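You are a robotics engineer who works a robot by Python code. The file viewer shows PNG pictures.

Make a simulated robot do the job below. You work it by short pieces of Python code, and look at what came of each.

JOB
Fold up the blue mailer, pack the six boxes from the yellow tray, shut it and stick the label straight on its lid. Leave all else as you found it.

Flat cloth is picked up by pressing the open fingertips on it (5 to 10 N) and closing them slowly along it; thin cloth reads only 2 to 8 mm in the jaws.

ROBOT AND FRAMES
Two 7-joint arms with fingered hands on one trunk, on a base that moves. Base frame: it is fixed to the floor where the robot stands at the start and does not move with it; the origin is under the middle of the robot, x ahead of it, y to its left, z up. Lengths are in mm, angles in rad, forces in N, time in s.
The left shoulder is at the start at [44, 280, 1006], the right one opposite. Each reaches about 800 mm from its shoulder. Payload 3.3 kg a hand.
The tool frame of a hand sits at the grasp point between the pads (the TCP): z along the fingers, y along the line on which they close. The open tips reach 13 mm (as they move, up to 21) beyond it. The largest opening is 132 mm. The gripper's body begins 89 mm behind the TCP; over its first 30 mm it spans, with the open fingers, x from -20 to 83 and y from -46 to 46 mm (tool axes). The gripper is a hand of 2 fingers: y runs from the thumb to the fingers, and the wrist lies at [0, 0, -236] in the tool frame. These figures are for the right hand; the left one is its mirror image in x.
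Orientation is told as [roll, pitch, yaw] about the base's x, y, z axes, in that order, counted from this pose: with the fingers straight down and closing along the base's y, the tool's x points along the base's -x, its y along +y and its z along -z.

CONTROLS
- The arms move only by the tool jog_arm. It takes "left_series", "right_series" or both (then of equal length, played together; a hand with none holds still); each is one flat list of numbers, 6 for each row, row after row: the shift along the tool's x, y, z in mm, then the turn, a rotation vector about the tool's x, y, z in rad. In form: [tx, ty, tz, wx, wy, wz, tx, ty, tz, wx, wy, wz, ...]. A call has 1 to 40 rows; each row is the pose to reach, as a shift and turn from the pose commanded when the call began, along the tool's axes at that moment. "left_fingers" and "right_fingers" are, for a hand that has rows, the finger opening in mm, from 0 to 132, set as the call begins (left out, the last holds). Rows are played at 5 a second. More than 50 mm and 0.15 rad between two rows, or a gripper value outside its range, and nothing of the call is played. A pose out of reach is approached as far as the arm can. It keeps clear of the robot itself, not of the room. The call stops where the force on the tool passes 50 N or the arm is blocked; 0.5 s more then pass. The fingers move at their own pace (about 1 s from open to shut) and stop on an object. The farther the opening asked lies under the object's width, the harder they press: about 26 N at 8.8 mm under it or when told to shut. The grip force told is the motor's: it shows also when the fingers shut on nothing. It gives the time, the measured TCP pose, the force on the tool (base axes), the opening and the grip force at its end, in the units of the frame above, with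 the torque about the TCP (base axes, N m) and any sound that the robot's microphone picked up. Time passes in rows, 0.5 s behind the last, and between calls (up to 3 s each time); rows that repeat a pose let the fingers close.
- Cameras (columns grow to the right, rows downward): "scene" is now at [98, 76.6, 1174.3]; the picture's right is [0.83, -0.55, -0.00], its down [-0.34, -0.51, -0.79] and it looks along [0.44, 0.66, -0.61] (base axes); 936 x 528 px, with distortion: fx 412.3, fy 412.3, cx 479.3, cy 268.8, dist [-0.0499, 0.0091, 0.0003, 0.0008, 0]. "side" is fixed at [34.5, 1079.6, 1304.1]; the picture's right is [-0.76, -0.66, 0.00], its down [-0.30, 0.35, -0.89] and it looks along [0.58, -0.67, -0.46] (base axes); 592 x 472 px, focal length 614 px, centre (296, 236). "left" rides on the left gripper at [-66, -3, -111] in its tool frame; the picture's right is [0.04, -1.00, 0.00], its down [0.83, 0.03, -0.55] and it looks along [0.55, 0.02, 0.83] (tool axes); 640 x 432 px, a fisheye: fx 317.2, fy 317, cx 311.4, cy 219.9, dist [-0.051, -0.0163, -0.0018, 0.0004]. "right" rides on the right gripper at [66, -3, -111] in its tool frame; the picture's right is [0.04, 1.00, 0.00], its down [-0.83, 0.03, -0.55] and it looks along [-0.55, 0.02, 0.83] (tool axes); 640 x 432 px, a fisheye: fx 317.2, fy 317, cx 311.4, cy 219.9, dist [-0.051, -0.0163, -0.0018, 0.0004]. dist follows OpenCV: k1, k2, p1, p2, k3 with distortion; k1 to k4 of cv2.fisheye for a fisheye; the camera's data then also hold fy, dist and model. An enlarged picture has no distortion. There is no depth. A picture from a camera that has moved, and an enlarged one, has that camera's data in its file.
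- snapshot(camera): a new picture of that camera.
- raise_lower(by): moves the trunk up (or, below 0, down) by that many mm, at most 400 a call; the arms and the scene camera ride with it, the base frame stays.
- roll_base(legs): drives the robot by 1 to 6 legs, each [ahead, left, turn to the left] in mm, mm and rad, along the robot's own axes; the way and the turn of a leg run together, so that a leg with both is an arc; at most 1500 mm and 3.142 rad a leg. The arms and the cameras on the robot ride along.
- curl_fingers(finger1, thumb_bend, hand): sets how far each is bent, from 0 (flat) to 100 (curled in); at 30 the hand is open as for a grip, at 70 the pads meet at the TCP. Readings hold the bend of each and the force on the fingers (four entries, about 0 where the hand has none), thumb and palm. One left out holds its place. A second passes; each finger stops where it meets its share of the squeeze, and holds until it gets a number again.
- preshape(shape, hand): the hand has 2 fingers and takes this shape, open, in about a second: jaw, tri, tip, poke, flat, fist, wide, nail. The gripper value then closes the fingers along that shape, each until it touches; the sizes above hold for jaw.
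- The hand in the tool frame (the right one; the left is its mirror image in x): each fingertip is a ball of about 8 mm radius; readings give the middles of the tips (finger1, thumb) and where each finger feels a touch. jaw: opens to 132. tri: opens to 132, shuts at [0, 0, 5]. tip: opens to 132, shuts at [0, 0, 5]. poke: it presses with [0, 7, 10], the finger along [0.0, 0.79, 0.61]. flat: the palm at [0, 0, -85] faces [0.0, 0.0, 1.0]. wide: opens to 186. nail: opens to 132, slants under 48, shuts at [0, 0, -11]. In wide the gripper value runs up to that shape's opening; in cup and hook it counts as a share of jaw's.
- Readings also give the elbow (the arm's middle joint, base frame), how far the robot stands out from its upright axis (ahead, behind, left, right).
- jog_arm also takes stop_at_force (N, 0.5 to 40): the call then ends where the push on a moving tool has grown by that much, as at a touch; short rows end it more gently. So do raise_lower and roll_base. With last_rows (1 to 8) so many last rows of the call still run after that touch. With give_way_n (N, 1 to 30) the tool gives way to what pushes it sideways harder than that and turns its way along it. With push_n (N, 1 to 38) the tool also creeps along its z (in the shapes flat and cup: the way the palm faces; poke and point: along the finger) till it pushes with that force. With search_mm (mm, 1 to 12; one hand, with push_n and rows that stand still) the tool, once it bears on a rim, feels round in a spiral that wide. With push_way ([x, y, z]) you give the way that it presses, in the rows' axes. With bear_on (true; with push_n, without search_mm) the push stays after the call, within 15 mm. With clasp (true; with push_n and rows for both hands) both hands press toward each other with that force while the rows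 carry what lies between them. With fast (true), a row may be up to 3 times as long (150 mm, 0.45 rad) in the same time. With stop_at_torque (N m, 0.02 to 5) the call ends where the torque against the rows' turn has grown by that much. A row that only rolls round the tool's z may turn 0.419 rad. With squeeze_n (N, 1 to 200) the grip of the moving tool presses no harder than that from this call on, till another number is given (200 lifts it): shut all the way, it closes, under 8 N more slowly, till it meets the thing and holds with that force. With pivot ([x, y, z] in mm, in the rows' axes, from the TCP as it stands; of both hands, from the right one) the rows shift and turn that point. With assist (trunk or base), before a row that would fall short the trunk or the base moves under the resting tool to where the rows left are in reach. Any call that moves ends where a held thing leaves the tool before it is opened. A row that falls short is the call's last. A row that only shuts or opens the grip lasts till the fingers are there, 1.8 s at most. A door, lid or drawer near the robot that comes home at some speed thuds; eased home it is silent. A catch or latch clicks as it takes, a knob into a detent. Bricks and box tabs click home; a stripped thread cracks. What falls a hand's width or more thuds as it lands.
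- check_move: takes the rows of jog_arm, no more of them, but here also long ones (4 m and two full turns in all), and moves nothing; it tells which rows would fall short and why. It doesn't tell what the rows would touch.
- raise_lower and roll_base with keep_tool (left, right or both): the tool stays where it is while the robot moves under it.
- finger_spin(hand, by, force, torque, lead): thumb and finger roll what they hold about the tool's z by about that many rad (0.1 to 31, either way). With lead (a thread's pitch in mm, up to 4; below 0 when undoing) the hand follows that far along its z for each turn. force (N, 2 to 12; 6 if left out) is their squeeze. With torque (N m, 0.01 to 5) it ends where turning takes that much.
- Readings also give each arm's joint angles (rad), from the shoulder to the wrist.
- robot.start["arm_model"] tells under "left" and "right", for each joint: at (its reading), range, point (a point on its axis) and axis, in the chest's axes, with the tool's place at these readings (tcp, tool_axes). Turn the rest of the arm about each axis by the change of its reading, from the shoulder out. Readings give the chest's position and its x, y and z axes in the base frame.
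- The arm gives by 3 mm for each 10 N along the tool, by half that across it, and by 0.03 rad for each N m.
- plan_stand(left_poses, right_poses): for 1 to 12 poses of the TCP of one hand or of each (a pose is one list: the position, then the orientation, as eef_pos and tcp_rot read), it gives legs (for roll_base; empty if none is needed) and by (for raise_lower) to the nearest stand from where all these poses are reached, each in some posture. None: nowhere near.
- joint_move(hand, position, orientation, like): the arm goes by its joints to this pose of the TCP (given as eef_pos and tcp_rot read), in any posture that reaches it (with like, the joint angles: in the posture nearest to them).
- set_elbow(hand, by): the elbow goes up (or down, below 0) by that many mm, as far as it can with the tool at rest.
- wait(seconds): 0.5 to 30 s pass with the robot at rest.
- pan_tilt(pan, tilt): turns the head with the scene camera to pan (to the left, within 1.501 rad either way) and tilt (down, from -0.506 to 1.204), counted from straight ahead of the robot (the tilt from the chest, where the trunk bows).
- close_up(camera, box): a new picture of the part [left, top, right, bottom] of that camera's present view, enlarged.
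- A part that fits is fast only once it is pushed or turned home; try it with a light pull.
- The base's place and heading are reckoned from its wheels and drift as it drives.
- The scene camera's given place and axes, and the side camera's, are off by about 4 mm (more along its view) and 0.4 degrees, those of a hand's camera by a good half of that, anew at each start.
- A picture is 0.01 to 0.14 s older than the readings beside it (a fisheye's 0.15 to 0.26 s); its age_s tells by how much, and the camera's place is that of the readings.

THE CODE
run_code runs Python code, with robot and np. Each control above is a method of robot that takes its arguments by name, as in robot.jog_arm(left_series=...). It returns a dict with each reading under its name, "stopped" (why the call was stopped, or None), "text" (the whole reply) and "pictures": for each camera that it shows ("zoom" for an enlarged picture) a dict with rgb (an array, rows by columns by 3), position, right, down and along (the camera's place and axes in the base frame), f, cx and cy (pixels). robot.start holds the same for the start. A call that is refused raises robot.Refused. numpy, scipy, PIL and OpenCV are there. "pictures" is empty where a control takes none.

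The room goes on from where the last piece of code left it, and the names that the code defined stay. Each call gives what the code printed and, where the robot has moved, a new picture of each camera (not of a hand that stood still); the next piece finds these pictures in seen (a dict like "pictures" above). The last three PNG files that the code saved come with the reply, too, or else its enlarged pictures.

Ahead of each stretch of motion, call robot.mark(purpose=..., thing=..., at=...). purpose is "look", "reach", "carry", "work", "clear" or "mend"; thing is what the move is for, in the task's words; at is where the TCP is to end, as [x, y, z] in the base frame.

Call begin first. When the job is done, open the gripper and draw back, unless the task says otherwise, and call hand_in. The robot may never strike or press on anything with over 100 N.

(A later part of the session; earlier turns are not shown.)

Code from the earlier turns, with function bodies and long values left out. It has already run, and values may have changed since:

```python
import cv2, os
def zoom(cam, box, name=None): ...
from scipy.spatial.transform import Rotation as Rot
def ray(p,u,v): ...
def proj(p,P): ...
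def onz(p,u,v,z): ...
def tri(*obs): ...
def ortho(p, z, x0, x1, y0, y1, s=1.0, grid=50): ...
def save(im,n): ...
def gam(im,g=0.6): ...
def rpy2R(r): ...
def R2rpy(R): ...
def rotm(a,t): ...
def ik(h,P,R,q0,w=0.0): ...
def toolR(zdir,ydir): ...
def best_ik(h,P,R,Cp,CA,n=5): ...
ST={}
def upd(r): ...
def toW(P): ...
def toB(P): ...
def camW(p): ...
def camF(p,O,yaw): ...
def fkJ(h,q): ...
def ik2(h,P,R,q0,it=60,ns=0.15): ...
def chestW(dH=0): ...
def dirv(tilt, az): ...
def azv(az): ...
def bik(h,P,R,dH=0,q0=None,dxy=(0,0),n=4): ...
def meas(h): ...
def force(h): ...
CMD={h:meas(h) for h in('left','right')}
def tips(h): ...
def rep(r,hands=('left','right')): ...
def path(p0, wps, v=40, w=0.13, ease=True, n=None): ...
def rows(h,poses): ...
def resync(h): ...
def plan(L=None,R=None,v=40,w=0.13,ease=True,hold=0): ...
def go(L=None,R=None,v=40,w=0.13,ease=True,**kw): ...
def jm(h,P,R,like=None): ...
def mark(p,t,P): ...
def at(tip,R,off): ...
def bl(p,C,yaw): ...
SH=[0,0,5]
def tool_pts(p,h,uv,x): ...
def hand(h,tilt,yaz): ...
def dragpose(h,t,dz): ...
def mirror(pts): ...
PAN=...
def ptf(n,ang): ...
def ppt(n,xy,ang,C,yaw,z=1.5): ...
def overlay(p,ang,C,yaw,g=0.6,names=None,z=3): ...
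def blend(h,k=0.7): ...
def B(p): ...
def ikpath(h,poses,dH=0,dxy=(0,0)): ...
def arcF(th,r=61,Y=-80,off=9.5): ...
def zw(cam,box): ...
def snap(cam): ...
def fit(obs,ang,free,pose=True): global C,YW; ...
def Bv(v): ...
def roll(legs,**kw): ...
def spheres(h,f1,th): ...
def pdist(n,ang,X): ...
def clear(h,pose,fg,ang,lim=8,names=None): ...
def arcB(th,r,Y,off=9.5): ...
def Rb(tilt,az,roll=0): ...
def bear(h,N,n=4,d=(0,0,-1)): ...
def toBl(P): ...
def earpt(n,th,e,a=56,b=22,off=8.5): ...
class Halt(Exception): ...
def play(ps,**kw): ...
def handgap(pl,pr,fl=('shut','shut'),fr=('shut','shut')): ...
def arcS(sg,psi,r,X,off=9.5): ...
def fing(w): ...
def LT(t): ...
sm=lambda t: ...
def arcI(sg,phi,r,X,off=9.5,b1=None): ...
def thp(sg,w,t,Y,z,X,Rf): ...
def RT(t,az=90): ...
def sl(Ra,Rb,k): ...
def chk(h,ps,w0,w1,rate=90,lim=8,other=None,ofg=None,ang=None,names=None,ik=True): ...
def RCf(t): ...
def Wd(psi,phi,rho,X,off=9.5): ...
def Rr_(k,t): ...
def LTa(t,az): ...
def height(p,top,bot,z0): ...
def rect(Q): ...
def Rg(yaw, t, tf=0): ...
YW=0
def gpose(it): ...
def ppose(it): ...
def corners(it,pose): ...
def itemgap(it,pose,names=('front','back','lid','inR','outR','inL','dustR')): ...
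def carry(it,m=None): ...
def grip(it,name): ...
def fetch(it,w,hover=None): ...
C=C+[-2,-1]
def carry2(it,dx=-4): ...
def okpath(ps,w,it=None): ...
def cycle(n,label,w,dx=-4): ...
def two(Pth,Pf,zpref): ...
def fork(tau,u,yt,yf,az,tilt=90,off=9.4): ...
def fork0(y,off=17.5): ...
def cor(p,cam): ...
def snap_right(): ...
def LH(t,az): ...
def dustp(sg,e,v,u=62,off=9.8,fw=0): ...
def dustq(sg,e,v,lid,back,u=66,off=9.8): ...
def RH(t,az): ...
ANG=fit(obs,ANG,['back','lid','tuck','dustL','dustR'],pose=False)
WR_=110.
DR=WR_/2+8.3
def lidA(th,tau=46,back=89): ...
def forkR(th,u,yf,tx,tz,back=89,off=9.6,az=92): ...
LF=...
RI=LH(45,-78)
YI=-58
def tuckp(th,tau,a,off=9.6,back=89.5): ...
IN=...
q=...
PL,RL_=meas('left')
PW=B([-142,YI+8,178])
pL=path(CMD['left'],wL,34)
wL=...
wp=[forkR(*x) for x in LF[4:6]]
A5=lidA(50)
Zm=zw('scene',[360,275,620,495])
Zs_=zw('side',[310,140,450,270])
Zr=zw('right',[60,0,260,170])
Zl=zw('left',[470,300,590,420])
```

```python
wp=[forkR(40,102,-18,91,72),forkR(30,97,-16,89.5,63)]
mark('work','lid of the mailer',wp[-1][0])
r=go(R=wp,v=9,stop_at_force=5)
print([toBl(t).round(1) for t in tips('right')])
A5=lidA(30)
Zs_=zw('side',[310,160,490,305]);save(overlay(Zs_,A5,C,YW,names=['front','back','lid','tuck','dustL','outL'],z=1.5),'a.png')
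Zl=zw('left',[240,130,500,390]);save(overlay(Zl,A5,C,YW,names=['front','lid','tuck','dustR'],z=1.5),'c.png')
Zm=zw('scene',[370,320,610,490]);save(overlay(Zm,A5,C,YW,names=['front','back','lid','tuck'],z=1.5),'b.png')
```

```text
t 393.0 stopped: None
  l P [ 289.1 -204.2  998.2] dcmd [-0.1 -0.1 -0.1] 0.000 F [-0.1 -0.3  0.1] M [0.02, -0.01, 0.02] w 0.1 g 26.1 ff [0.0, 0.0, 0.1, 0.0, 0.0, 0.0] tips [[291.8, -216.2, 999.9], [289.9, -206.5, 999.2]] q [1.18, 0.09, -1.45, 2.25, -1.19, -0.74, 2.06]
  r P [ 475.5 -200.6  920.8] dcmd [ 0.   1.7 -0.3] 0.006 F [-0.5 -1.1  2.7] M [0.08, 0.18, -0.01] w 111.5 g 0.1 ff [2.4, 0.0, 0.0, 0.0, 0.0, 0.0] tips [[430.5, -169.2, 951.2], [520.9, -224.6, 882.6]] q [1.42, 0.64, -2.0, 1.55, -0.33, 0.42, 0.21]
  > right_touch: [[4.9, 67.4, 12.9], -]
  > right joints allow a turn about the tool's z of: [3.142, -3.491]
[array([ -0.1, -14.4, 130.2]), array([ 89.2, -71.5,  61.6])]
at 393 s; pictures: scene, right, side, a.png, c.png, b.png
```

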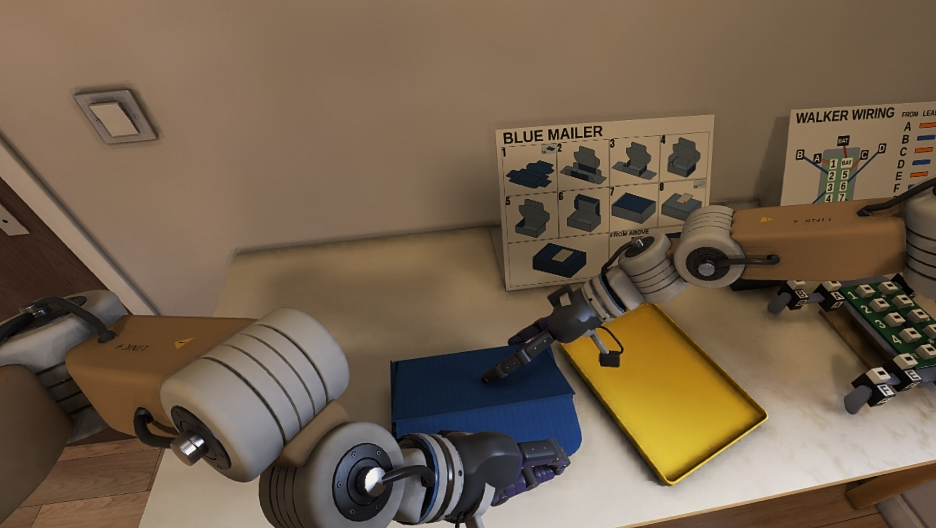

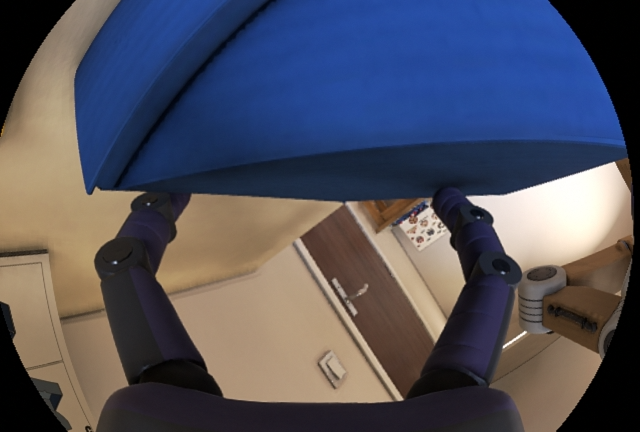

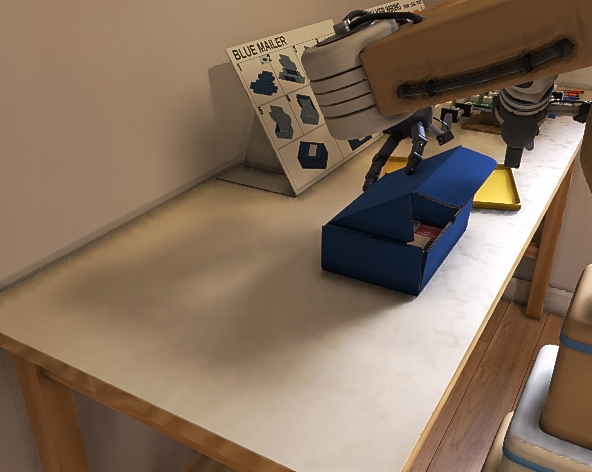

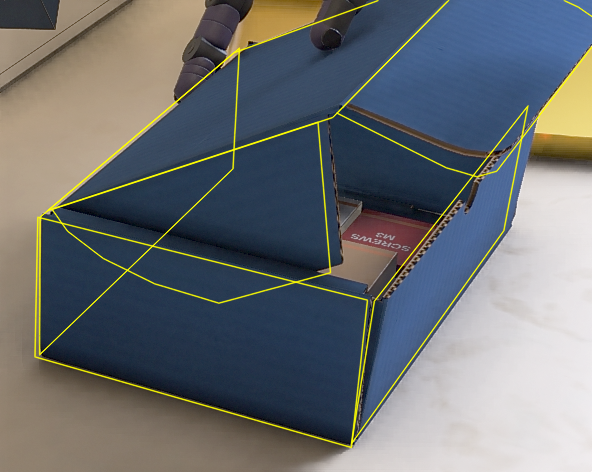

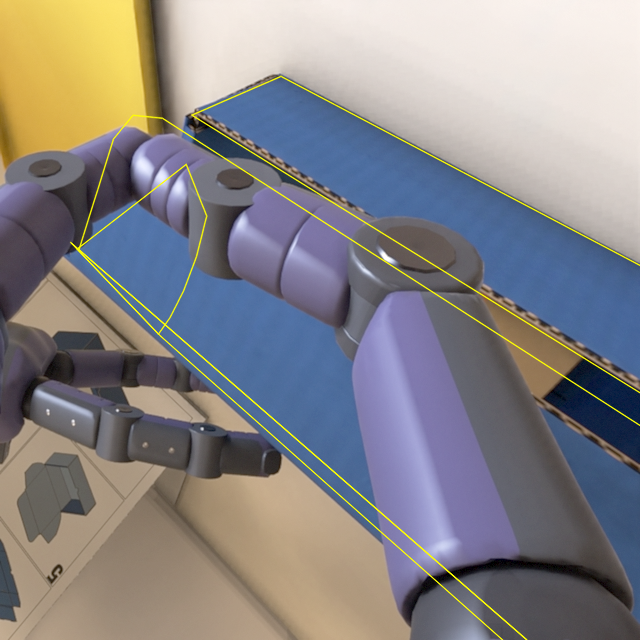

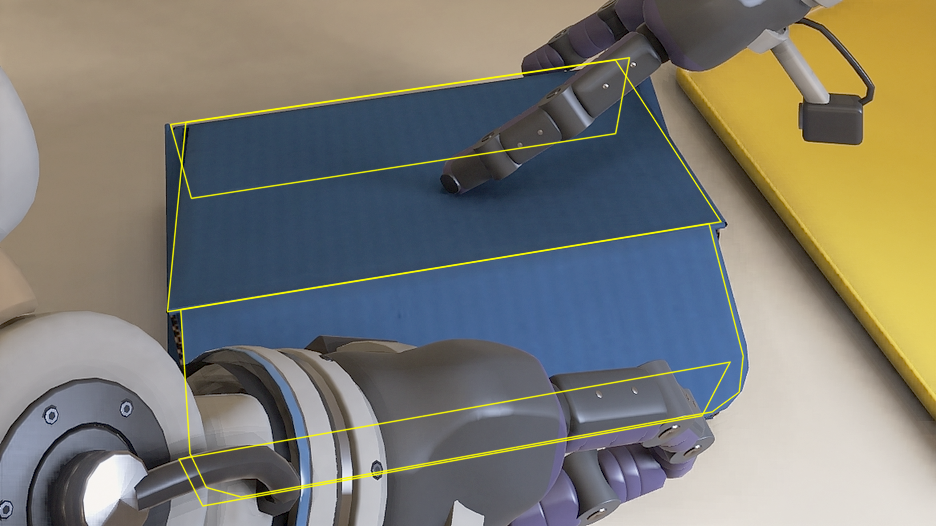

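```python
C0,YW0=C.copy(),YW
obs=[(Zs_,'lid',(300,110,1.5),(333,115)),(Zs_,'tuck',(350,105,1.5),(462,150)),(Zs_,'front',(-149.5,117.5,1.5),(378,298)),(Zs_,'outL',(78,194,1.5),(40,213)),(Zs_,'outL',(-78,120.3,1.5),(352,444)),
(Zm,'lid',(300,110,1.5),(169,313)),(Zm,'lid',(300,-110,1.5),(726,223)),(Zm,'tuck',(350,-105,1.5),(748,355)),(Zm,'back',(149.5,117.5,1.5),(172,126)),
(Zl,'front',(-149.5,-117.5,1.5),(198,120)),(Zl,'front',(-77,-117.5,0),(277,76)),(Zl,'lid',(300,-110,1.5),(75,247))]
A5=fit(obs,lidA(30,42),['front','back','lid','tuck'],pose=False)
print('theta',180-A5['back']-A5['lid'])
A6=fit(obs,lidA(30,42),['front','back','lid','tuck']);print('theta',180-A6['back']-A6['lid']);C,YW=C0,YW0
```

```text
C [ 430.3 -154.8] yaw 1.1 {'front': np.float64(87.6), 'back': np.float64(90.1), 'lid': np.float64(59.7), 'tuck': np.float64(36.4)} res [1.1 2.6 2.1 2.  1.4 0.8 1.7 0.7 0.9 3.8 2.6 3.4]
theta 30.187750624065195
C [ 431.  -154.9] yaw 1.4 {'front': np.float64(87.3), 'back': np.float64(90.3), 'lid': np.float64(59.7), 'tuck': np.float64(36.5)} res [1.6 2.2 1.6 2.2 1.1 0.7 1.7 1.4 1.2 4.  1.6 3.2]
theta 30.011781778540474
at 393 s; pictures: none, as the robot has not moved
```

```python
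ANG.update(front=87.5)
C=np.array([430.6,-154.8]);YW=1.25
IN=[(30,36,54,26,25),(30,36,52,11.5,9),(30,50,49.5,11,8),(30,65,46.5,10.7,8),(30,80,43.5,10.3,8),(30,93,41,10,7),(30,106,38.5,9.6,6)]
wp=[at(tuckp(th,tau,a,off,90),RI,SH)+(v_,) for th,tau,a,off,v_ in IN]
mark('work','tuck flap of the mailer lid',wp[-1][0])
r=go(L=wp,v=25,hold=1)
A5=lidA(30,104,90)
Zs_=zw('side',[310,160,490,305]);save(overlay(Zs_,A5,C,YW,names=['front','lid','tuck','outL'],z=1.5),'a.png')
Zl=zw('left',[200,100,500,400]);save(overlay(Zl,A5,C,YW,names=['front','lid','tuck'],z=1.5),'c.png')
```

```text
t 396.2 stopped: None
  l P [ 357.3 -210.3  940. ] dcmd [-1.8  0.6  1.2] 0.009 F [-5.2 -0.6  2.2] M [-0.0, -0.01, -0.09] w 0.1 g 26.1 ff [0.0, 0.1, 0.0, 0.1, 0.0, 0.0] tips [[359.9, -222.2, 941.9], [358.0, -212.5, 941.1]] q [1.0, 0.22, -1.44, 1.93, -0.84, -0.63, 1.41]
  r P [ 476.1 -200.8  920.4] dcmd [ 0.6  1.5 -0.7] 0.006 F [3.4 1.9 0.3] M [0.08, -0.02, 0.12] w 109.1 g 0.1 ff [0.6, 0.0, 0.1, 0.1, 2.9, 0.1] tips [[430.8, -169.5, 950.6], [522.7, -225.6, 882.6]] q [1.42, 0.64, -2.0, 1.55, -0.32, 0.42, 0.2]
  > right_touch: [[4.8, 67.3, 11.6], [5.5, -58.9, 3.2]]
  > left joints allow a turn about the tool's z of: [5.061, -1.92]
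at 396 s; pictures: scene, left, side, a.png, c.png
```

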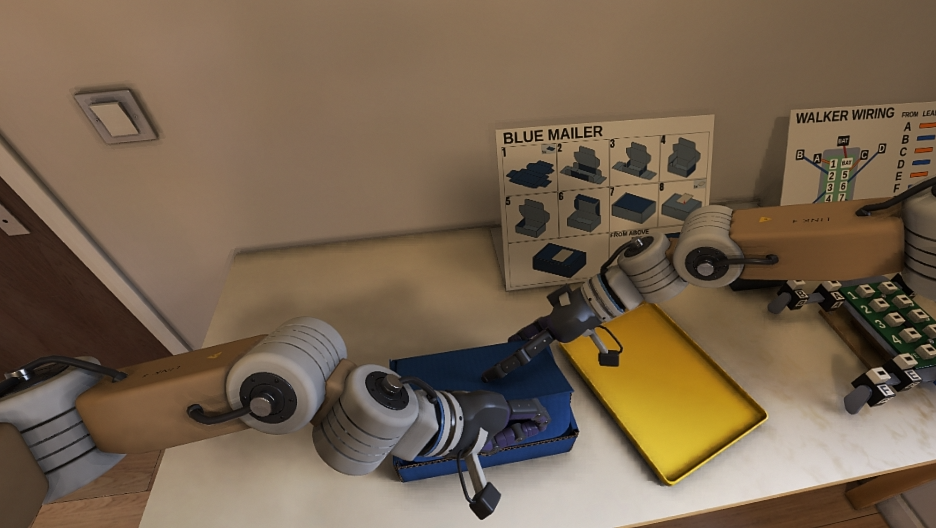

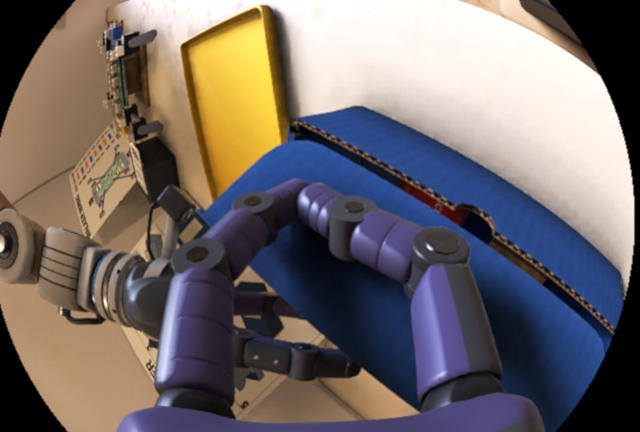

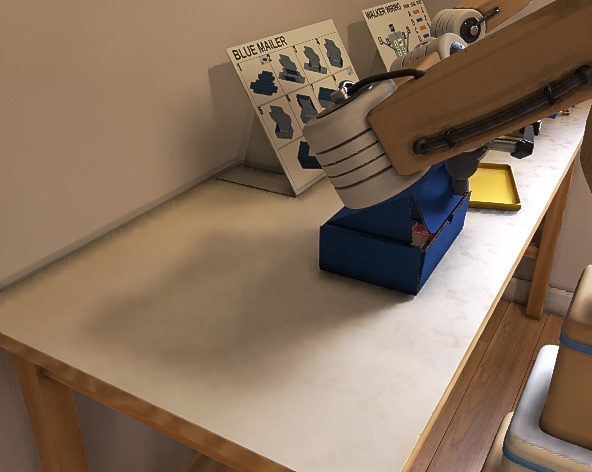

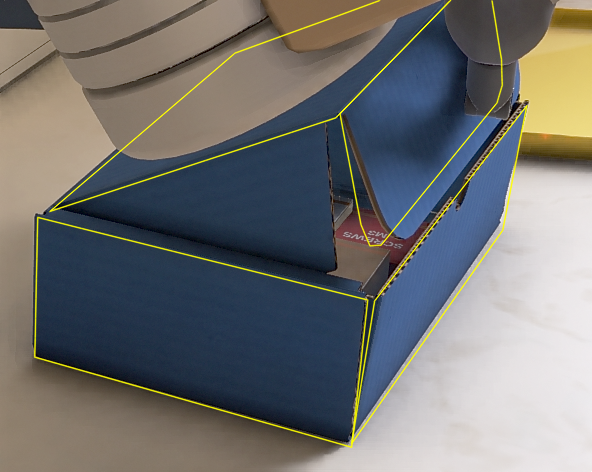

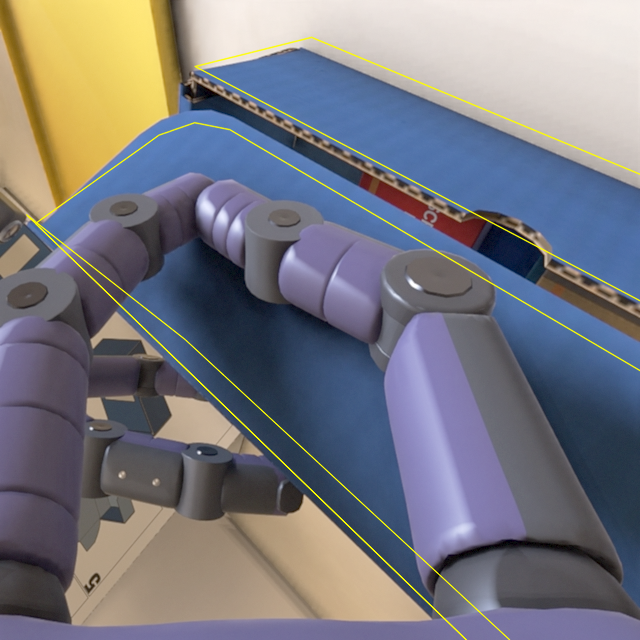

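```python
import inspect
print({k:PAN[k] for k in PAN})
Zs_=zw('side',[310,160,490,305]); Zl=zw('left',[200,100,500,400]); 
A=lidA(30,93,89.5)
save(np.hstack([cv2.resize(gam(Zs_['rgb'],0.7),None,fx=1,fy=1)]),'a.png')
save(gam(Zl['rgb'],0.7),'b.png')
print(Zs_['rgb'].shape,Zl['rgb'].shape)
print(toBl(meas('left')[0]),toBl(meas('right')[0]),force('left'),force('right'))
print([toBl(t) for t in tips('left')],[toBl(t) for t in tips('right')])
```

```text
{'base': (None, None, None, [(-77, -120.3), (77, -120.3), (77, 120.3), (-77, 120.3)]), 'front': ('base', (-77, 0), (0, 1), [(-77, -117.5), (-149.5, -117.5), (-149.5, 117.5), (-77, 117.5)]), 'back': ('base', (77, 0), (0, -1), [(77, -117.5), (149.5, -117.5), (149.5, 117.5), (77, 117.5)]), 'lid': ('back', (149.5, 0), (0, -1), [(149.5, -110), (300, -110), (300, 110), (149.5, 110)]), 'tuck': ('lid', (300, 0), (0, -1), [(300, -105), (350, -105), (362, -100), (367, -88), (367, 88), (362, 100), (350, 105), (300, 105)]), 'fearL': ('front', (0, 117.5), (1, 0), [(-79.5, 117.5), (-79.5, 186), (-83, 189.5), (-132, 189.5), (-144, 165), (-147, 117.5)]), 'bearL': ('back', (0, 117.5), (1, 0), [(79.5, 117.5), (79.5, 186), (83, 189.5), (132, 189.5), (144, 165), (147, 117.5)]), 'outL': ('base', (0, 120.3), (1, 0), [(-78, 120.3), (-78, 194), (78, 194), (78, 120.3)]), 'brL': ('outL', (0, 194), (1, 0), [(-74, 194), (-74, 200.5), (74, 200.5), (74, 194)]), 'inL': ('brL', (0, 200.5), (1, 0), [(-73.5, 200.5), (-70.5, 271.5), (-54, 271.5), (-53, 274.5), (-28, 274.5), (-27, 271.5), (27, 271.5), (28, 274.5), (53, 274.5), (54, 271.5), (70.5, 271.5), (73.5, 200.5)]), 'dustL': ('lid', (0, 110), (1, 0), [(152, 110), (155, 122), (167, 139), (187, 157), (214, 173.5), (271, 173.5), (293, 110)]), 'fearR': ('front', (0, -117.5), (-1, 0), [(-79.5, -117.5), (-79.5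, -186), (-83, -189.5), (-132, -189.5), (-144, -165), (-147, -117.5)]), 'bearR': ('back', (0, -117.5), (-1, 0), [(79.5, -117.5), (79.5, -186), (83, -189.5), (132, -189.5), (144, -165), (147, -117.5)]), 'outR': ('base', (0, -120.3), (-1, 0), [(-78, -120.3), (-78, -194), (78, -194), (78, -120.3)]), 'brR': ('outR', (0, -194), (-1, 0), [(-74, -194), (-74, -200.5), (74, -200.5), (74, -194)]), 'inR': ('brR', (0, -200.5), (-1, 0), [(-73.5, -200.5), (-70.5, -271.5), (-54, -271.5), (-53, -274.5), (-28, -274.5), (-27, -271.5), (27, -271.5), (28, -274.5), (53, -274.5), (54, -271.5), (70.5, -271.5), (73.5, -200.5)]), 'dustR': ('lid', (0, -110), (-1, 0), [(152, -110), (155, -122), (167, -139), (187, -157), (214, -173.5), (271, -173.5), (293, -110)])}
(472, 592, 3) (640, 640, 3)
[-74.5 -53.9 119. ] [ 44.5 -46.9  99.4] [-5.2 -0.6  2.2] [3.4 1.9 0.3]
[array([-72.2, -65.9, 120.9]), array([-73.8, -56.1, 120.1])] [array([ -0.1, -14.7, 129.6]), array([ 90.6, -72.8,  61.6])]
at 396 s; pictures: a.png, b.png
```

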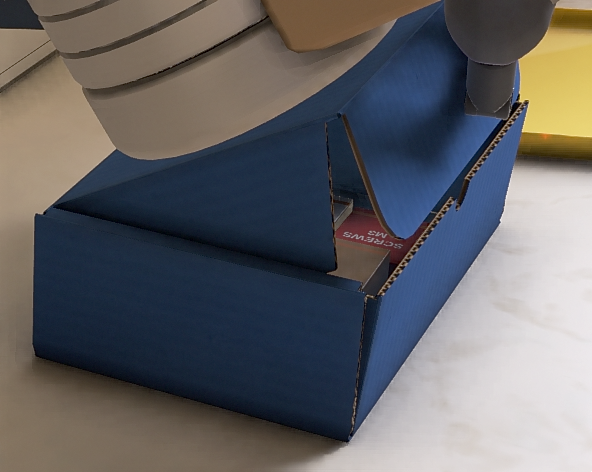

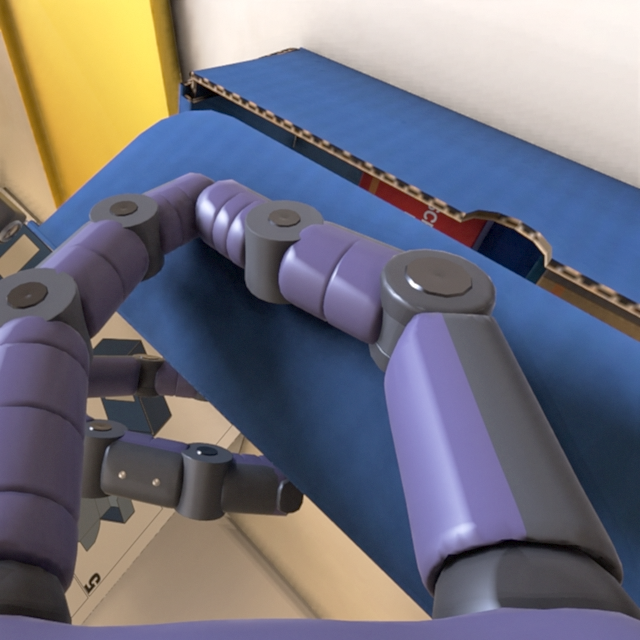

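```python
C0_,YW0_=C.copy(),YW
obs=[(Zs_,'outL',(78,120.3,0),(34,356)),(Zs_,'outL',(-78,120.3,0),(349,441)),(Zs_,'outL',(78,194,0),(36,215)),(Zs_,'outL',(-78,194,0),(364,293)),
(Zs_,'front',(-149.5,117.5),(379,294)),(Zs_,'front',(-149.5,-117.5),(526,101)),(Zs_,'tuck',(300,105),(343,115)),(Zs_,'tuck',(367,88),(402,237)),(Zs_,'dustL',(293,110),(327,122)),(Zs_,'dustL',(271,173.5),(335,272)),
(Zl,'front',(-149.5,-117.5),(190,75)),(Zl,'front',(-77,-117.5,0),(300,48)),(Zl,'tuck',(367,-88),(181,113))]
A2=fit(obs,A,['front','lid','tuck','dustL'])
for n,xy in [('tuck',(367,88)),('tuck',(367,-88)),('front',(-149.5,117.5)),('front',(-149.5,-117.5)),('tuck',(300,0))]:
    print(n,xy,toBl(ppt(n,xy,A2,C,YW)).round(1))
save(overlay(Zs_,A2,C,YW,names=['front','tuck','lid','outL','dustL'],z=1.5),'a.png');save(overlay(Zl,A2,C,YW,names=['front','tuck','lid'],z=1.5),'b.png')
print([toBl(t) for t in tips('left')],[toBl(t) for t in tips('right')])
```

```text
C [ 435.2 -159. ] yaw 2.8 {'front': np.float64(85.1), 'lid': np.float64(60.8), 'tuck': np.float64(92.7), 'dustL': np.float64(85.4)} res [0.7 1.4 0.3 1.8 1.8 2.6 3.1 2.6 3.1 2.  3.  1.6 9. ]
tuck (367, 88) [-83.5  88.   89. ]
tuck (367, -88) [-83.5 -88.   89. ]
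front (-149.5, 117.5) [-83.2 117.5  73.7]
front (-149.5, -117.5) [ -83.2 -117.5   73.7]
tuck (300, 0) [-53.    0.  148.7]
[array([-78.2, -59.6, 120.9]), array([-79.6, -49.8, 120.1])] [array([ -4.9, -10.3, 129.6]), array([ 84.3, -70.7,  61.6])]
at 396 s; pictures: a.png, b.png
```

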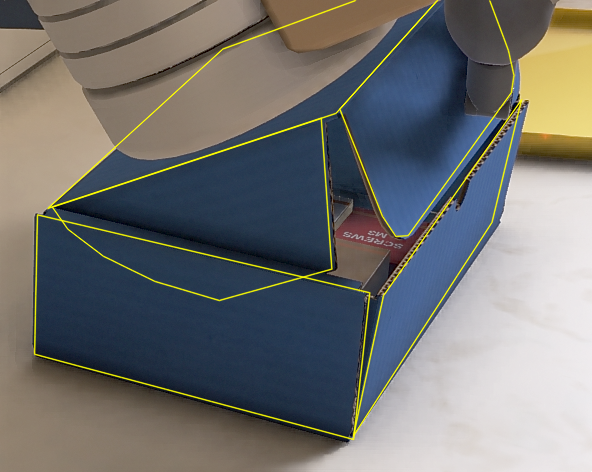

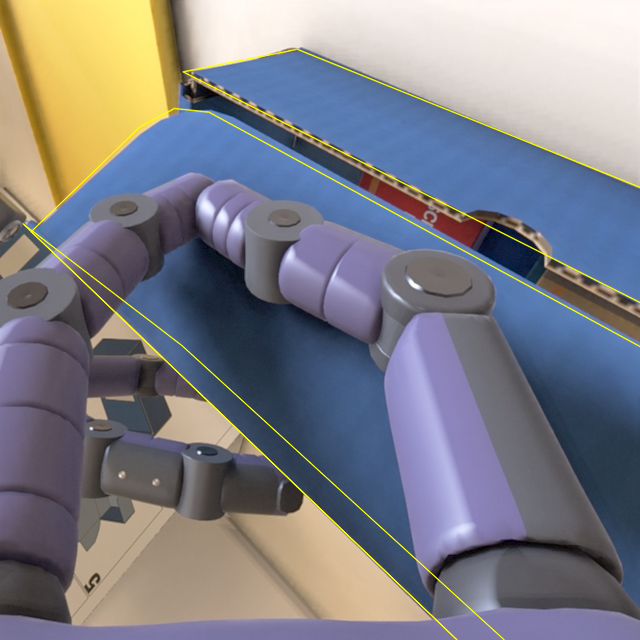

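```python
print(DR,WR_)
p=forkR(28.6,98.5,-10.3,84.3,61.6,back=89.5)
def dd(a,b): return (a[0]-b[0]).round(1), np.degrees(Rot.from_matrix(a[1]@b[1].T).magnitude()).round(1)
print(dd(p,CMD['right']),dd(p,meas('right')))
print(toBl(CMD['left'][0]),toBl(meas('left')[0]))
print('SH',SH, RI)
YI=-55
for th,tau,a in [(29.7,92.7,38),(28,103,38),(24,105,39),(21,105,39),(18,104,30)]:
    A_=lidA(th,tau,89.5)
    print(th,tau,toBl(tuckp(th,tau,a)).round(1),'tcp',toBl(at(tuckp(th,tau,a),RI,SH)[0]).round(1),'edge',toBl(ppt('tuck',(367,0),A_,C,YW)).round(1))
```

```text
63.3 110.0
(array([ 1.6,  0.2, -0.6]), np.float64(1.1)) (array([ 1.1, -0.2, -0.6]), np.float64(1.1))
[-78.5 -48.2 117.8] [-80.2 -47.5 119. ]
SH [0, 0, 5] [[ 1.   0.2  0.2]
 [ 0.2 -0.7 -0.7]
 [ 0.   0.7 -0.7]]
29.7 92.7 [-78.9 -55.  119.1] tcp [-79.5 -51.5 122.6] edge [-83.5  -0.   88.9]
28 103 [-74.4 -55.  110.4] tcp [-75.  -51.5 114. ] edge [-72.6  -0.   79.9]
24 105 [-75.4 -55.   98.2] tcp [-76.1 -51.5 101.7] edge [-70.3  -0.   69. ]
21 105 [-76.5 -55.   90.1] tcp [-77.1 -51.5  93.7] edge [-69.9   0.   61.3]
18 104 [-77.2 -55.   91.2] tcp [-77.8 -51.5  94.8] edge [-70.2  -0.   53.7]
at 396 s; pictures: none, as the robot has not moved
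```

```python
L0_=CMD['left'];t0_=tuckp(29.7,92.7,38)
Rb_=CMD['right'];f0_=forkR(28.6,98.5,-10.3,84.3,61.6,back=89.5)
def Lp(th,tau,a,ex=1.0): return (L0_[0]+tuckp(th,tau,a)-t0_+Bv([ex,0,0]),L0_[1])
def Rp(th,u,tz=61.6,yf=-10.3):
    p=forkR(th-1.1,u,yf,84.3,tz,back=89.5);dR=p[1]@f0_[1].T
    return (Rb_[0]+p[0]-f0_[0],dR@Rb_[1])
Ls=[Lp(29.4,98,38,0.5),Lp(28.7,101.5,38),Lp(27.5,104,38)];Rs=[Rp(29.4,98.5),Rp(28.7,98.7),Rp(27.5,99)]
print([toBl(p[0]).round(1) for p in Ls+Rs])
mark('work','blue mailer: tuck flap',Ls[-1][0])
play({'left':Ls,'right':Rs},hold=1)
print([toBl(t).round(1) for t in tips('left')],[toBl(t).round(1) for t in tips('right')])
Zs_=zw('side',[310,160,490,305]); Zl=zw('left',[200,100,500,400])
A2=lidA(27.5,104,89.5);A2['front']=85.1;A2['dustL']=85
save(overlay(Zs_,A2,C,YW,names=['front','tuck','outL'],z=1.5),'a.png');save(overlay(Zl,A2,C,YW,names=['front','tuck'],z=1.5),'b.png')
```

```text
[array([-75.4, -48.2, 114.7]), array([-73.4, -48.2, 111.5]), array([-72.6, -48.2, 107.5]), array([ 38.2, -44.1,  99.3]), array([ 37.7, -44. ,  98.8]), array([ 37. , -43.8,  98. ])]
t 397.2 stopped: None
  l P [ 362.3 -209.3  930.2] dcmd [-2.7  1.3  1.7] 0.007 F [-4.8 -0.7  2.8] M [-0.01, -0.03, -0.1] w 0.1 g 26.4 ff [0.0, 0.0, 0.0, 0.0, 0.1, 0.1] tips [[364.9, -221.3, 932.1], [363.0, -211.6, 931.3]] q [0.98, 0.23, -1.45, 1.9, -0.8, -0.62, 1.35]
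  r P [ 474.6 -200.8  919.9] dcmd [0.4 0.2 0.9] 0.004 F [ 4.1  0.8 -0.9] M [0.01, -0.14, 0.17] w 110.9 g 0.1 ff [0.0, 0.0, 0.0, 0.0, 4.0, 0.0] tips [[428.2, -169.7, 948.5], [522.0, -224.9, 884.0]] q [1.43, 0.65, -2.01, 1.57, -0.32, 0.39, 0.18]
  > right_touch: [-, [4.8, -59.1, 3.0]]
  > left joints allow a turn about the tool's z of: [4.887, -2.094]
  > right joints allow a turn about the tool's z of: [3.142, -3.491]
[array([-73.2, -58.9, 111.1]), array([-74.7, -49.1, 110.3])] [array([ -7.5, -10.4, 127.5]), array([ 83.5, -70. ,  63. ])]
at 397 s; pictures: scene, left, side, a.png, b.png
```

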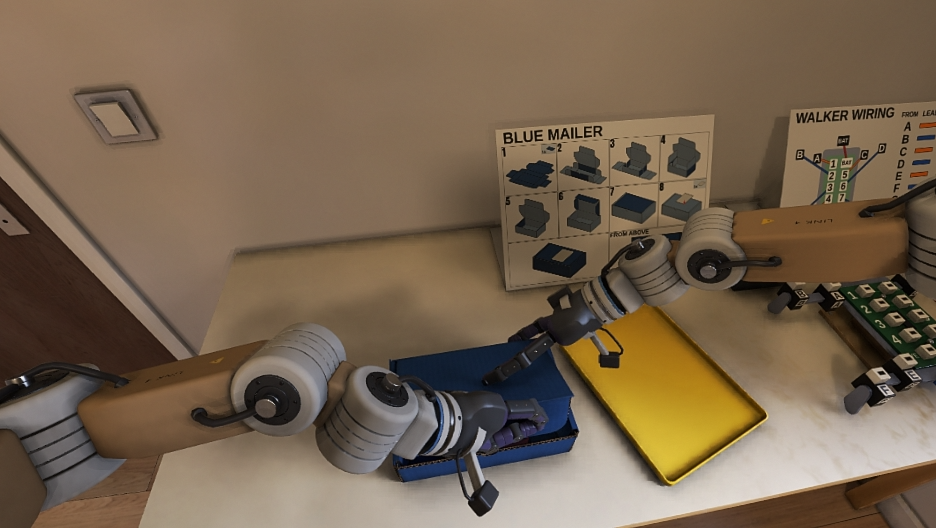

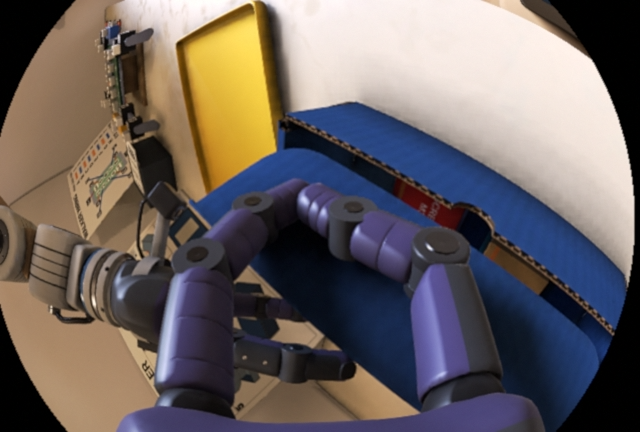

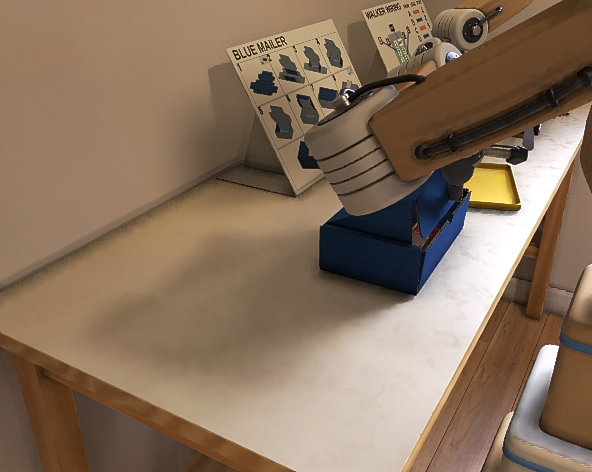

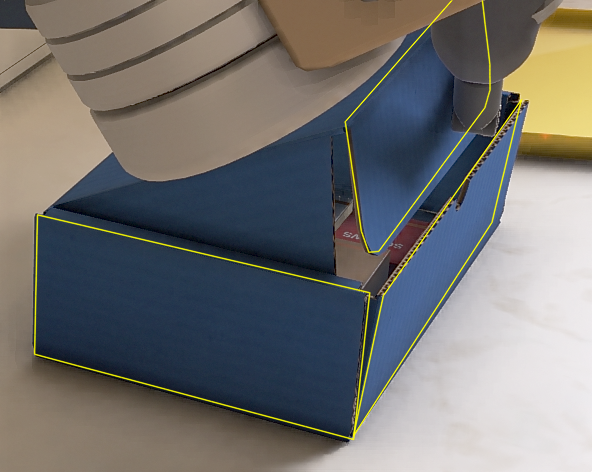

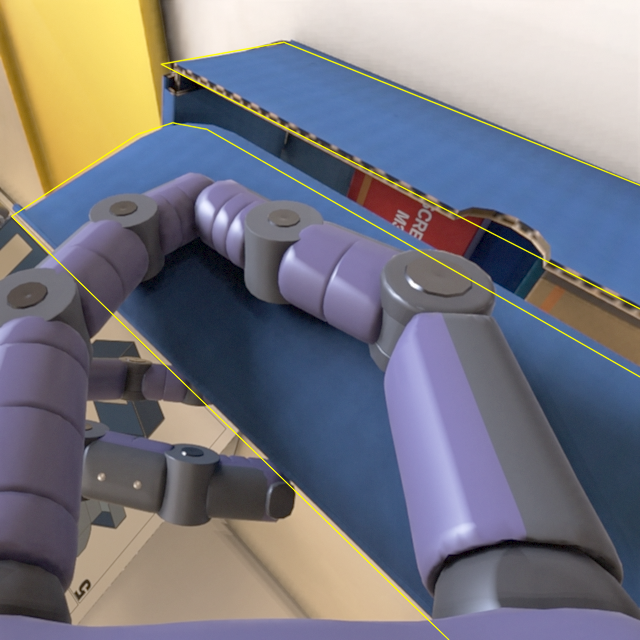

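```python
Ls=[Lp(26,104,38),Lp(23.5,104,38),Lp(21.5,103.5,38),Lp(20.3,103.5,37)];Rs=[Rp(26,99.5),Rp(23.5,100),Rp(21.5,100.5),Rp(20.3,101)]
print([toBl(p[0]).round(1) for p in Ls+Rs])
A2=lidA(20.3,103.5,89.5);A2['front']=85.1
print(clear('left',Ls[-1],(fing(0),fing(0)),A2,lim=12),clear('right',Rs[-1],(fing(110),fing(110)),A2,lim=8))
mark('work','blue mailer: lid and tuck flap',Ls[-1][0])
play({'left':Ls,'right':Rs},hold=1)
print([toBl(t).round(1) for t in tips('left')],[toBl(t).round(1) for t in tips('right')])
Zs_=zw('side',[310,160,490,305]); Zl=zw('left',[200,100,500,400])
save(overlay(Zs_,A2,C,YW,names=['front','tuck','outL'],z=1.5),'a.png');save(overlay(Zl,A2,C,YW,names=['front','tuck'],z=1.5),'b.png')
```

```text
[array([-73.5, -48.2, 103.5]), array([-74.7, -48.2,  96.8]), array([-75.8, -48.2,  91.5]), array([-76. , -48.2,  89.3]), array([ 36.1, -43.5,  97. ]), array([ 34.7, -43.3,  95.2]), array([ 33.6, -43. ,  93.8]), array([ 32.9, -42.7,  92.9])]
{'f1_2/front': (9, 'i'), 'th_0/front': (6, 'o'), 'th_1/front': (2, 'i'), 'th_2/front': (2, 'i'), 'f1_0/lid': (11, 'o'), 'f1_1/lid': (2, 'i'), 'f1_2/lid': (8, 'i'), 'f1_0/tuck': (11, 'o'), 'f1_1/tuck': (-1, 'o'), 'f1_2/tuck': (-3, 'o'), 'th_0/tuck': (6, 'o'), 'th_1/tuck': (1, 'o'), 'th_2/tuck': (-2, 'o')} {'th_1/back': (-6, 'o'), 'th_2/back': (-6, 'o'), 'f1_2/lid': (-2, 'o'), 'th_1/lid': (-6, 'o'), 'th_2/lid': (-6, 'o')}
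t 398.3 stopped: None
  l P [ 359.5 -210.6  911.9] dcmd [-2.1  0.2  1.6] 0.009 F [-4.2 -0.2  2.1] M [-0.04, -0.02, -0.05] w 0.1 g 26.0 ff [0.6, 0.1, 0.1, 0.0, 0.0, 0.0] tips [[362.1, -222.5, 913.8], [360.5, -213.1, 913.9]] q [0.94, 0.23, -1.48, 1.87, -0.73, -0.62, 1.27]
  r P [ 469.9 -202.3  914.6] dcmd [-0.2 -2.2  0.7] 0.009 F [ 3.8 -1.5  0.8] M [-0.04, -0.09, 0.07] w 110.0 g 0.1 ff [0.1, 0.0, 0.0, 0.1, 4.0, 0.0] tips [[419.9, -172.3, 937.7], [521.3, -225.4, 884.1]] q [1.45, 0.65, -2.06, 1.63, -0.27, 0.31, 0.1]
  > left_touch: [[7.4, 25.8, -7.7], -]
  > right_touch: [-, [7.2, -61.2, -15.1]]
  > left joints allow a turn about the tool's z of: [4.887, -2.269]
  > right joints allow a turn about the tool's z of: [3.142, -3.316]
[array([-76. , -60. ,  92.8]), array([-77.2, -50.4,  92.9])] [array([-15.9, -12.6, 116.7]), array([ 82.8, -70.5,  63.1])]
at 398 s; pictures: scene, right, left, side, a.png, b.png
```

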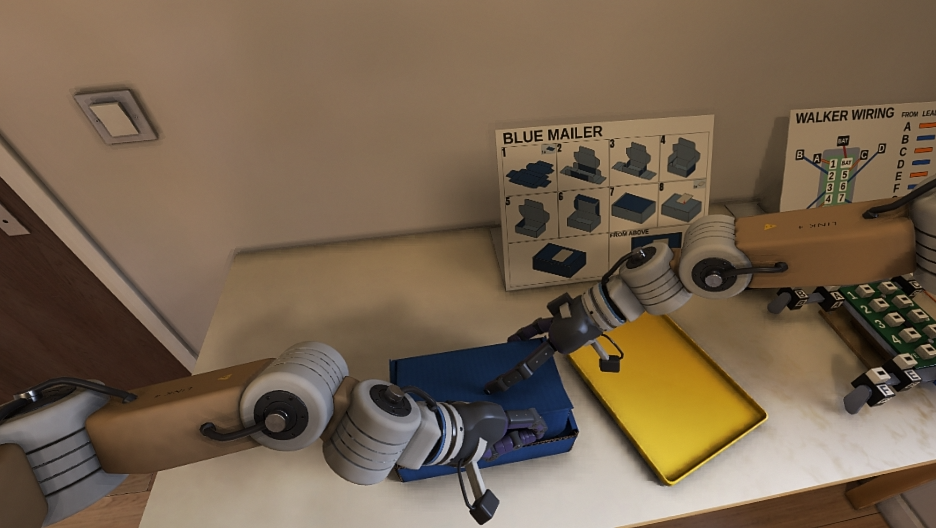

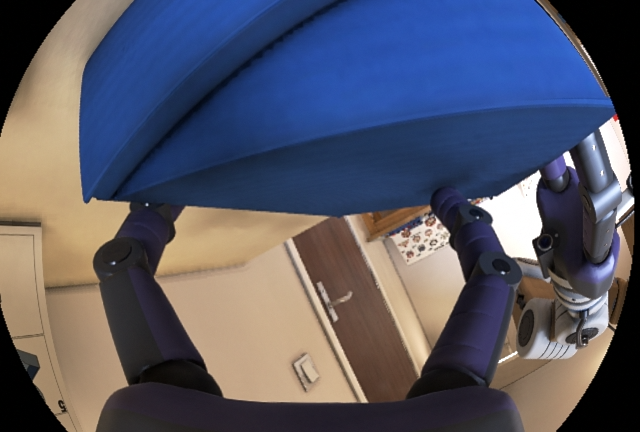

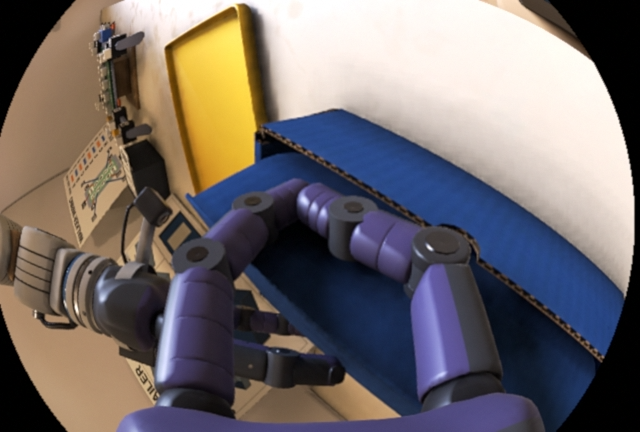

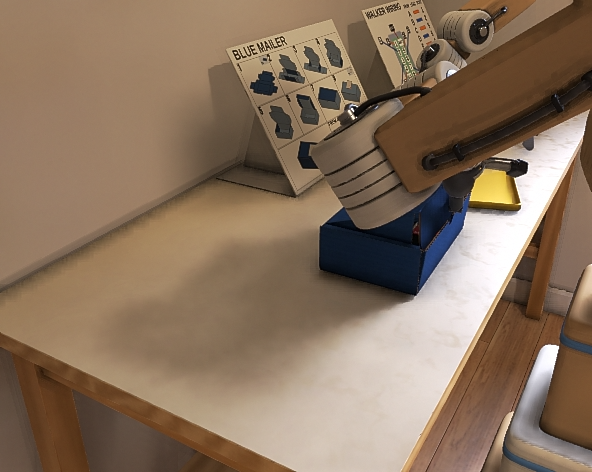

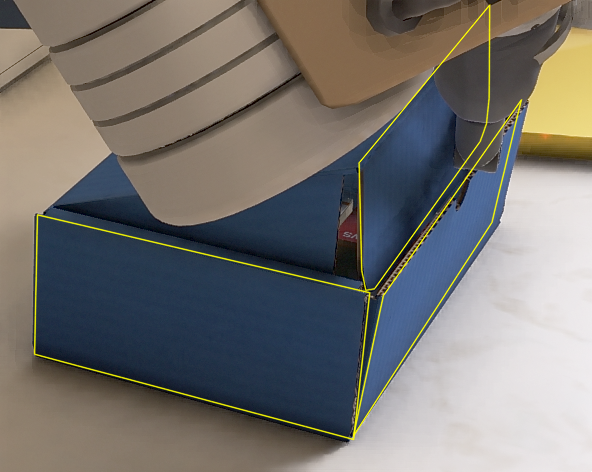

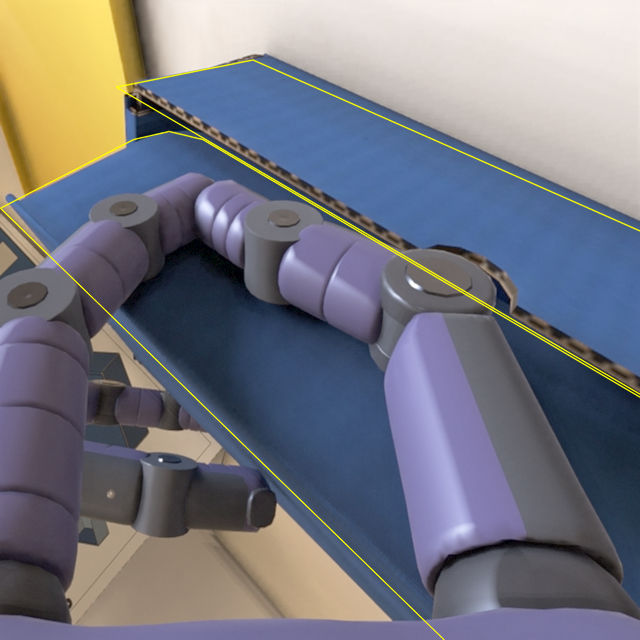

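```python
def Rp2(th,u,tx=86.5,tz=61.6,yf=-10.3):
    p=forkR(th-1.1,u,yf,tx,tz,back=89.5);dR=p[1]@f0_[1].T
    return (Rb_[0]+p[0]-f0_[0],dR@Rb_[1])
rowsR=[(20,101,85),(18,102,86),(14,104,86.5),(9,106,87),(5,108,87),(2,109,87),(0,110,87)]
Rs=[Rp2(t_,u_,x_) for t_,u_,x_ in rowsR]
q=ST['right_joint angles']
for (t_,u_,x_),p in zip(rowsR,Rs):
    A2=lidA(t_,100,89.5);A2['front']=86
    b=bik('right',*p,q0=q);q=b[1]
    print(t_,toBl(p[0]).round(1),clear('right',p,(fing(110),fing(110)),A2,lim=8),'e%.0f m%.2f'%(b[2],b[3]))
P_=CMD['left'][0]
Lw=[(P_+Bv([-9,0,1]),L0_[1]),(P_+Bv([-28,8,12]),L0_[1]),(P_+Bv([-36,90,75]),L0_[1]),(B([-70,130,215]),L0_[1])]
lp=path(CMD['left'],Lw,45,0.13,True)
A2=lidA(20,97,89.5)
chk('left',lp,0,0,ang=A2,other=CMD['right'],ofg=(fing(110),fing(110)))
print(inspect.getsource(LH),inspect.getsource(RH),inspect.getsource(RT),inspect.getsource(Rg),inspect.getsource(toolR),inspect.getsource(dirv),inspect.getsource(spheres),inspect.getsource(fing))
```

```text
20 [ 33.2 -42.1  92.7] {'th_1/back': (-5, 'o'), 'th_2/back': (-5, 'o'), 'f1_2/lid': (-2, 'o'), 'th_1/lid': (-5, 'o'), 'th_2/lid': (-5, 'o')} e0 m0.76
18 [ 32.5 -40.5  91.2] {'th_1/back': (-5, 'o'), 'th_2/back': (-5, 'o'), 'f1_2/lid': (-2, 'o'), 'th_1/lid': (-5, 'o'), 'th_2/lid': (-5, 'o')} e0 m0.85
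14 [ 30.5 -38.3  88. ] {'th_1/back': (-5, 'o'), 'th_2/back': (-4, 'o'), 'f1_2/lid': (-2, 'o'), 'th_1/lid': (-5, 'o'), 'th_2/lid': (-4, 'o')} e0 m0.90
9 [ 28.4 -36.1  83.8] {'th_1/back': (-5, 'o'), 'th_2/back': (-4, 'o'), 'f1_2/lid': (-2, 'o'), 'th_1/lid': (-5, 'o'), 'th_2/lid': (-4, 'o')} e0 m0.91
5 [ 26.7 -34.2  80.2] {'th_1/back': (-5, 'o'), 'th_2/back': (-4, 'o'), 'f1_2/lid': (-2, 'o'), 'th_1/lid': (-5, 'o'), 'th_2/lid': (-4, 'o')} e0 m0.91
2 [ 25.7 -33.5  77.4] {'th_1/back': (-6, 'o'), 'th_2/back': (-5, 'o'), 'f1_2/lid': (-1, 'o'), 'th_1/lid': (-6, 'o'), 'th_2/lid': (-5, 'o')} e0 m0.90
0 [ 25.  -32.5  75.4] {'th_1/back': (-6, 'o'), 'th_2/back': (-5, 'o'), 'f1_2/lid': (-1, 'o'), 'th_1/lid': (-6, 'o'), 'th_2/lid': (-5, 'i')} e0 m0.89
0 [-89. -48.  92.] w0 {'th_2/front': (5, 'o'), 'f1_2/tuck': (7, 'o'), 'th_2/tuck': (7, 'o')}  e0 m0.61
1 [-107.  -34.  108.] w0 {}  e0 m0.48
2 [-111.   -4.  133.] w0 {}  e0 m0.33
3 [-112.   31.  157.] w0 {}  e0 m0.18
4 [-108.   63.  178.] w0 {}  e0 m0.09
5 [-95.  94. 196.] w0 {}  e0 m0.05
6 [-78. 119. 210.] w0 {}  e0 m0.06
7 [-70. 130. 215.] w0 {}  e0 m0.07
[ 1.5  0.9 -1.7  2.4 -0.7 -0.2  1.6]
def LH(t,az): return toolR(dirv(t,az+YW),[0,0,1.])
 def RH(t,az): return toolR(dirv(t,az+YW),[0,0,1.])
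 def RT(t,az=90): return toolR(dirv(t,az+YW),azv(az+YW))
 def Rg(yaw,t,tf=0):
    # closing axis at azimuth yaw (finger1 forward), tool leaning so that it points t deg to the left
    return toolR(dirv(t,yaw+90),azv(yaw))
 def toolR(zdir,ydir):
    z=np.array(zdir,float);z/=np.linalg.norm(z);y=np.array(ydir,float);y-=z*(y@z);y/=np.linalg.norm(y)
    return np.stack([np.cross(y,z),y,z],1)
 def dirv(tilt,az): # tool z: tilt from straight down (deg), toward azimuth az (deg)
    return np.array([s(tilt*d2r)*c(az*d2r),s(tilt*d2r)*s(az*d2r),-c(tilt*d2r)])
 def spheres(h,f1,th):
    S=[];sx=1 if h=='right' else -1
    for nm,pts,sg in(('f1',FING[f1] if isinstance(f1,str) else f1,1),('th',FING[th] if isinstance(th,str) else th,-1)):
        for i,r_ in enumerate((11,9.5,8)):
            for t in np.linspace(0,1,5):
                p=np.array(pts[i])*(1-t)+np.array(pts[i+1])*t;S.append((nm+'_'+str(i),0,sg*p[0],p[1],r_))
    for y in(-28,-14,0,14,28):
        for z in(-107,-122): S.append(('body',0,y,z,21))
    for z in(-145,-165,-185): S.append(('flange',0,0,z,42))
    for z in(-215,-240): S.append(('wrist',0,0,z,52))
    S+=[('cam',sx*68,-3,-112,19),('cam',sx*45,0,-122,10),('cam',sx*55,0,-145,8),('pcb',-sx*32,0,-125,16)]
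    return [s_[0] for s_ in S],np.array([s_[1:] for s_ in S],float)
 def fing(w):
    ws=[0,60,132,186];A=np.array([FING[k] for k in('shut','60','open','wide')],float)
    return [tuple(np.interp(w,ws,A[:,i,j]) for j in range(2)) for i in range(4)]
at 398 s; pictures: none, as the robot has not moved
```

```python
Lw=[(P_+Bv([-9,0,1]),L0_[1]),(P_+Bv([-20,14,18]),L0_[1]),(P_+Bv([-22,85,75]),L0_[1]),(B([-20,140,205]),LH(42,-78))]
lp=path(CMD['left'],Lw,42,0.13,True)
A2=lidA(20,97,89.5)
chk('left',lp,0,0,ang=A2,other=CMD['right'],ofg=(fing(110),fing(110)),lim=15)
mark('clear','blue mailer: tuck flap',lp[-1][0])
play({'left':lp})
Zs_=zw('side',[300,170,490,320])
A2=lidA(20,97,89.5);A2['front']=85
save(overlay(Zs_,A2,C,YW,names=['front','tuck','outL','lid'],z=1.5),'a.png');save(gam(Zs_['rgb'],0.7),'b.png')
print(force('right'),[toBl(t).round(1) for t in tips('right')])
```

```text
0 [-87. -48.  91.] w0 {'f1_2/front': (9, 'o'), 'th_0/front': (14, 'o'), 'th_1/front': (8, 'o'), 'th_2/front': (4, 'o'), 'f1_1/lid': (12, 'i'), 'f1_1/tuck': (9, 'o'), 'f1_2/tuck': (5, 'o'), 'th_0/tuck': (13, 'o'), 'th_1/tuck': (8, 'o'), 'th_2/tuck': (4, 'o')}  e0 m0.62
1 [-97. -29. 112.] w0 {}  e0 m0.49
2 [-98.  -3. 137.] w0 {}  e0 m0.35
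3 [-98.  27. 159.] w0 {}  e0 m0.23
4 [-94.  55. 174.] w0 {}  e0 m0.15
5 [-79.  82. 187.] w0 {}  e0 m0.13
6 [-55. 109. 198.] w0 {}  e0 m0.17
7 [-31. 131. 203.] w0 {}  e0 m0.23
8 [-20. 140. 205.] w0 {}  e0 m0.27
[ 1.6  0.9 -1.7  2.2 -0.8 -0.1  1.6]
t 401.3 stopped: None
  l P [ 409.1  -19.9 1028.9] dcmd [0.7 0.3 2.9] 0.005 F [ 0.   0.7 -0.4] M [-0.02, -0.02, -0.03] w 0.1 g 25.7 ff [0.0, 0.1, 0.0, 0.0, 0.0, 0.1] tips [[412.2, -31.8, 1030.1], [409.6, -22.3, 1030.7]] q [1.27, 0.83, -1.24, 2.26, -1.04, -0.14, 1.57]
  r P [ 468.4 -198.6  913.7] dcmd [-1.7  1.5 -0.2] 0.006 F [-0.4 -0.4 -0.1] M [-0.02, -0.01, -0.04] w 109.8 g 0.0 ff [0.0, 0.0, 0.0, 0.0, 0.0, 0.0] tips [[418.5, -168.7, 937.1], [518.9, -220.6, 883.2]] q [1.45, 0.65, -2.06, 1.63, -0.27, 0.3, 0.11]
  > left joints allow a turn about the tool's z of: [4.538, -1.396]
[-0.4 -0.4 -0.1] [array([-17.2,  -8.9, 116.1]), array([ 80.6, -65.6,  62.2])]
at 401 s; pictures: scene, left, side, a.png, b.png
```

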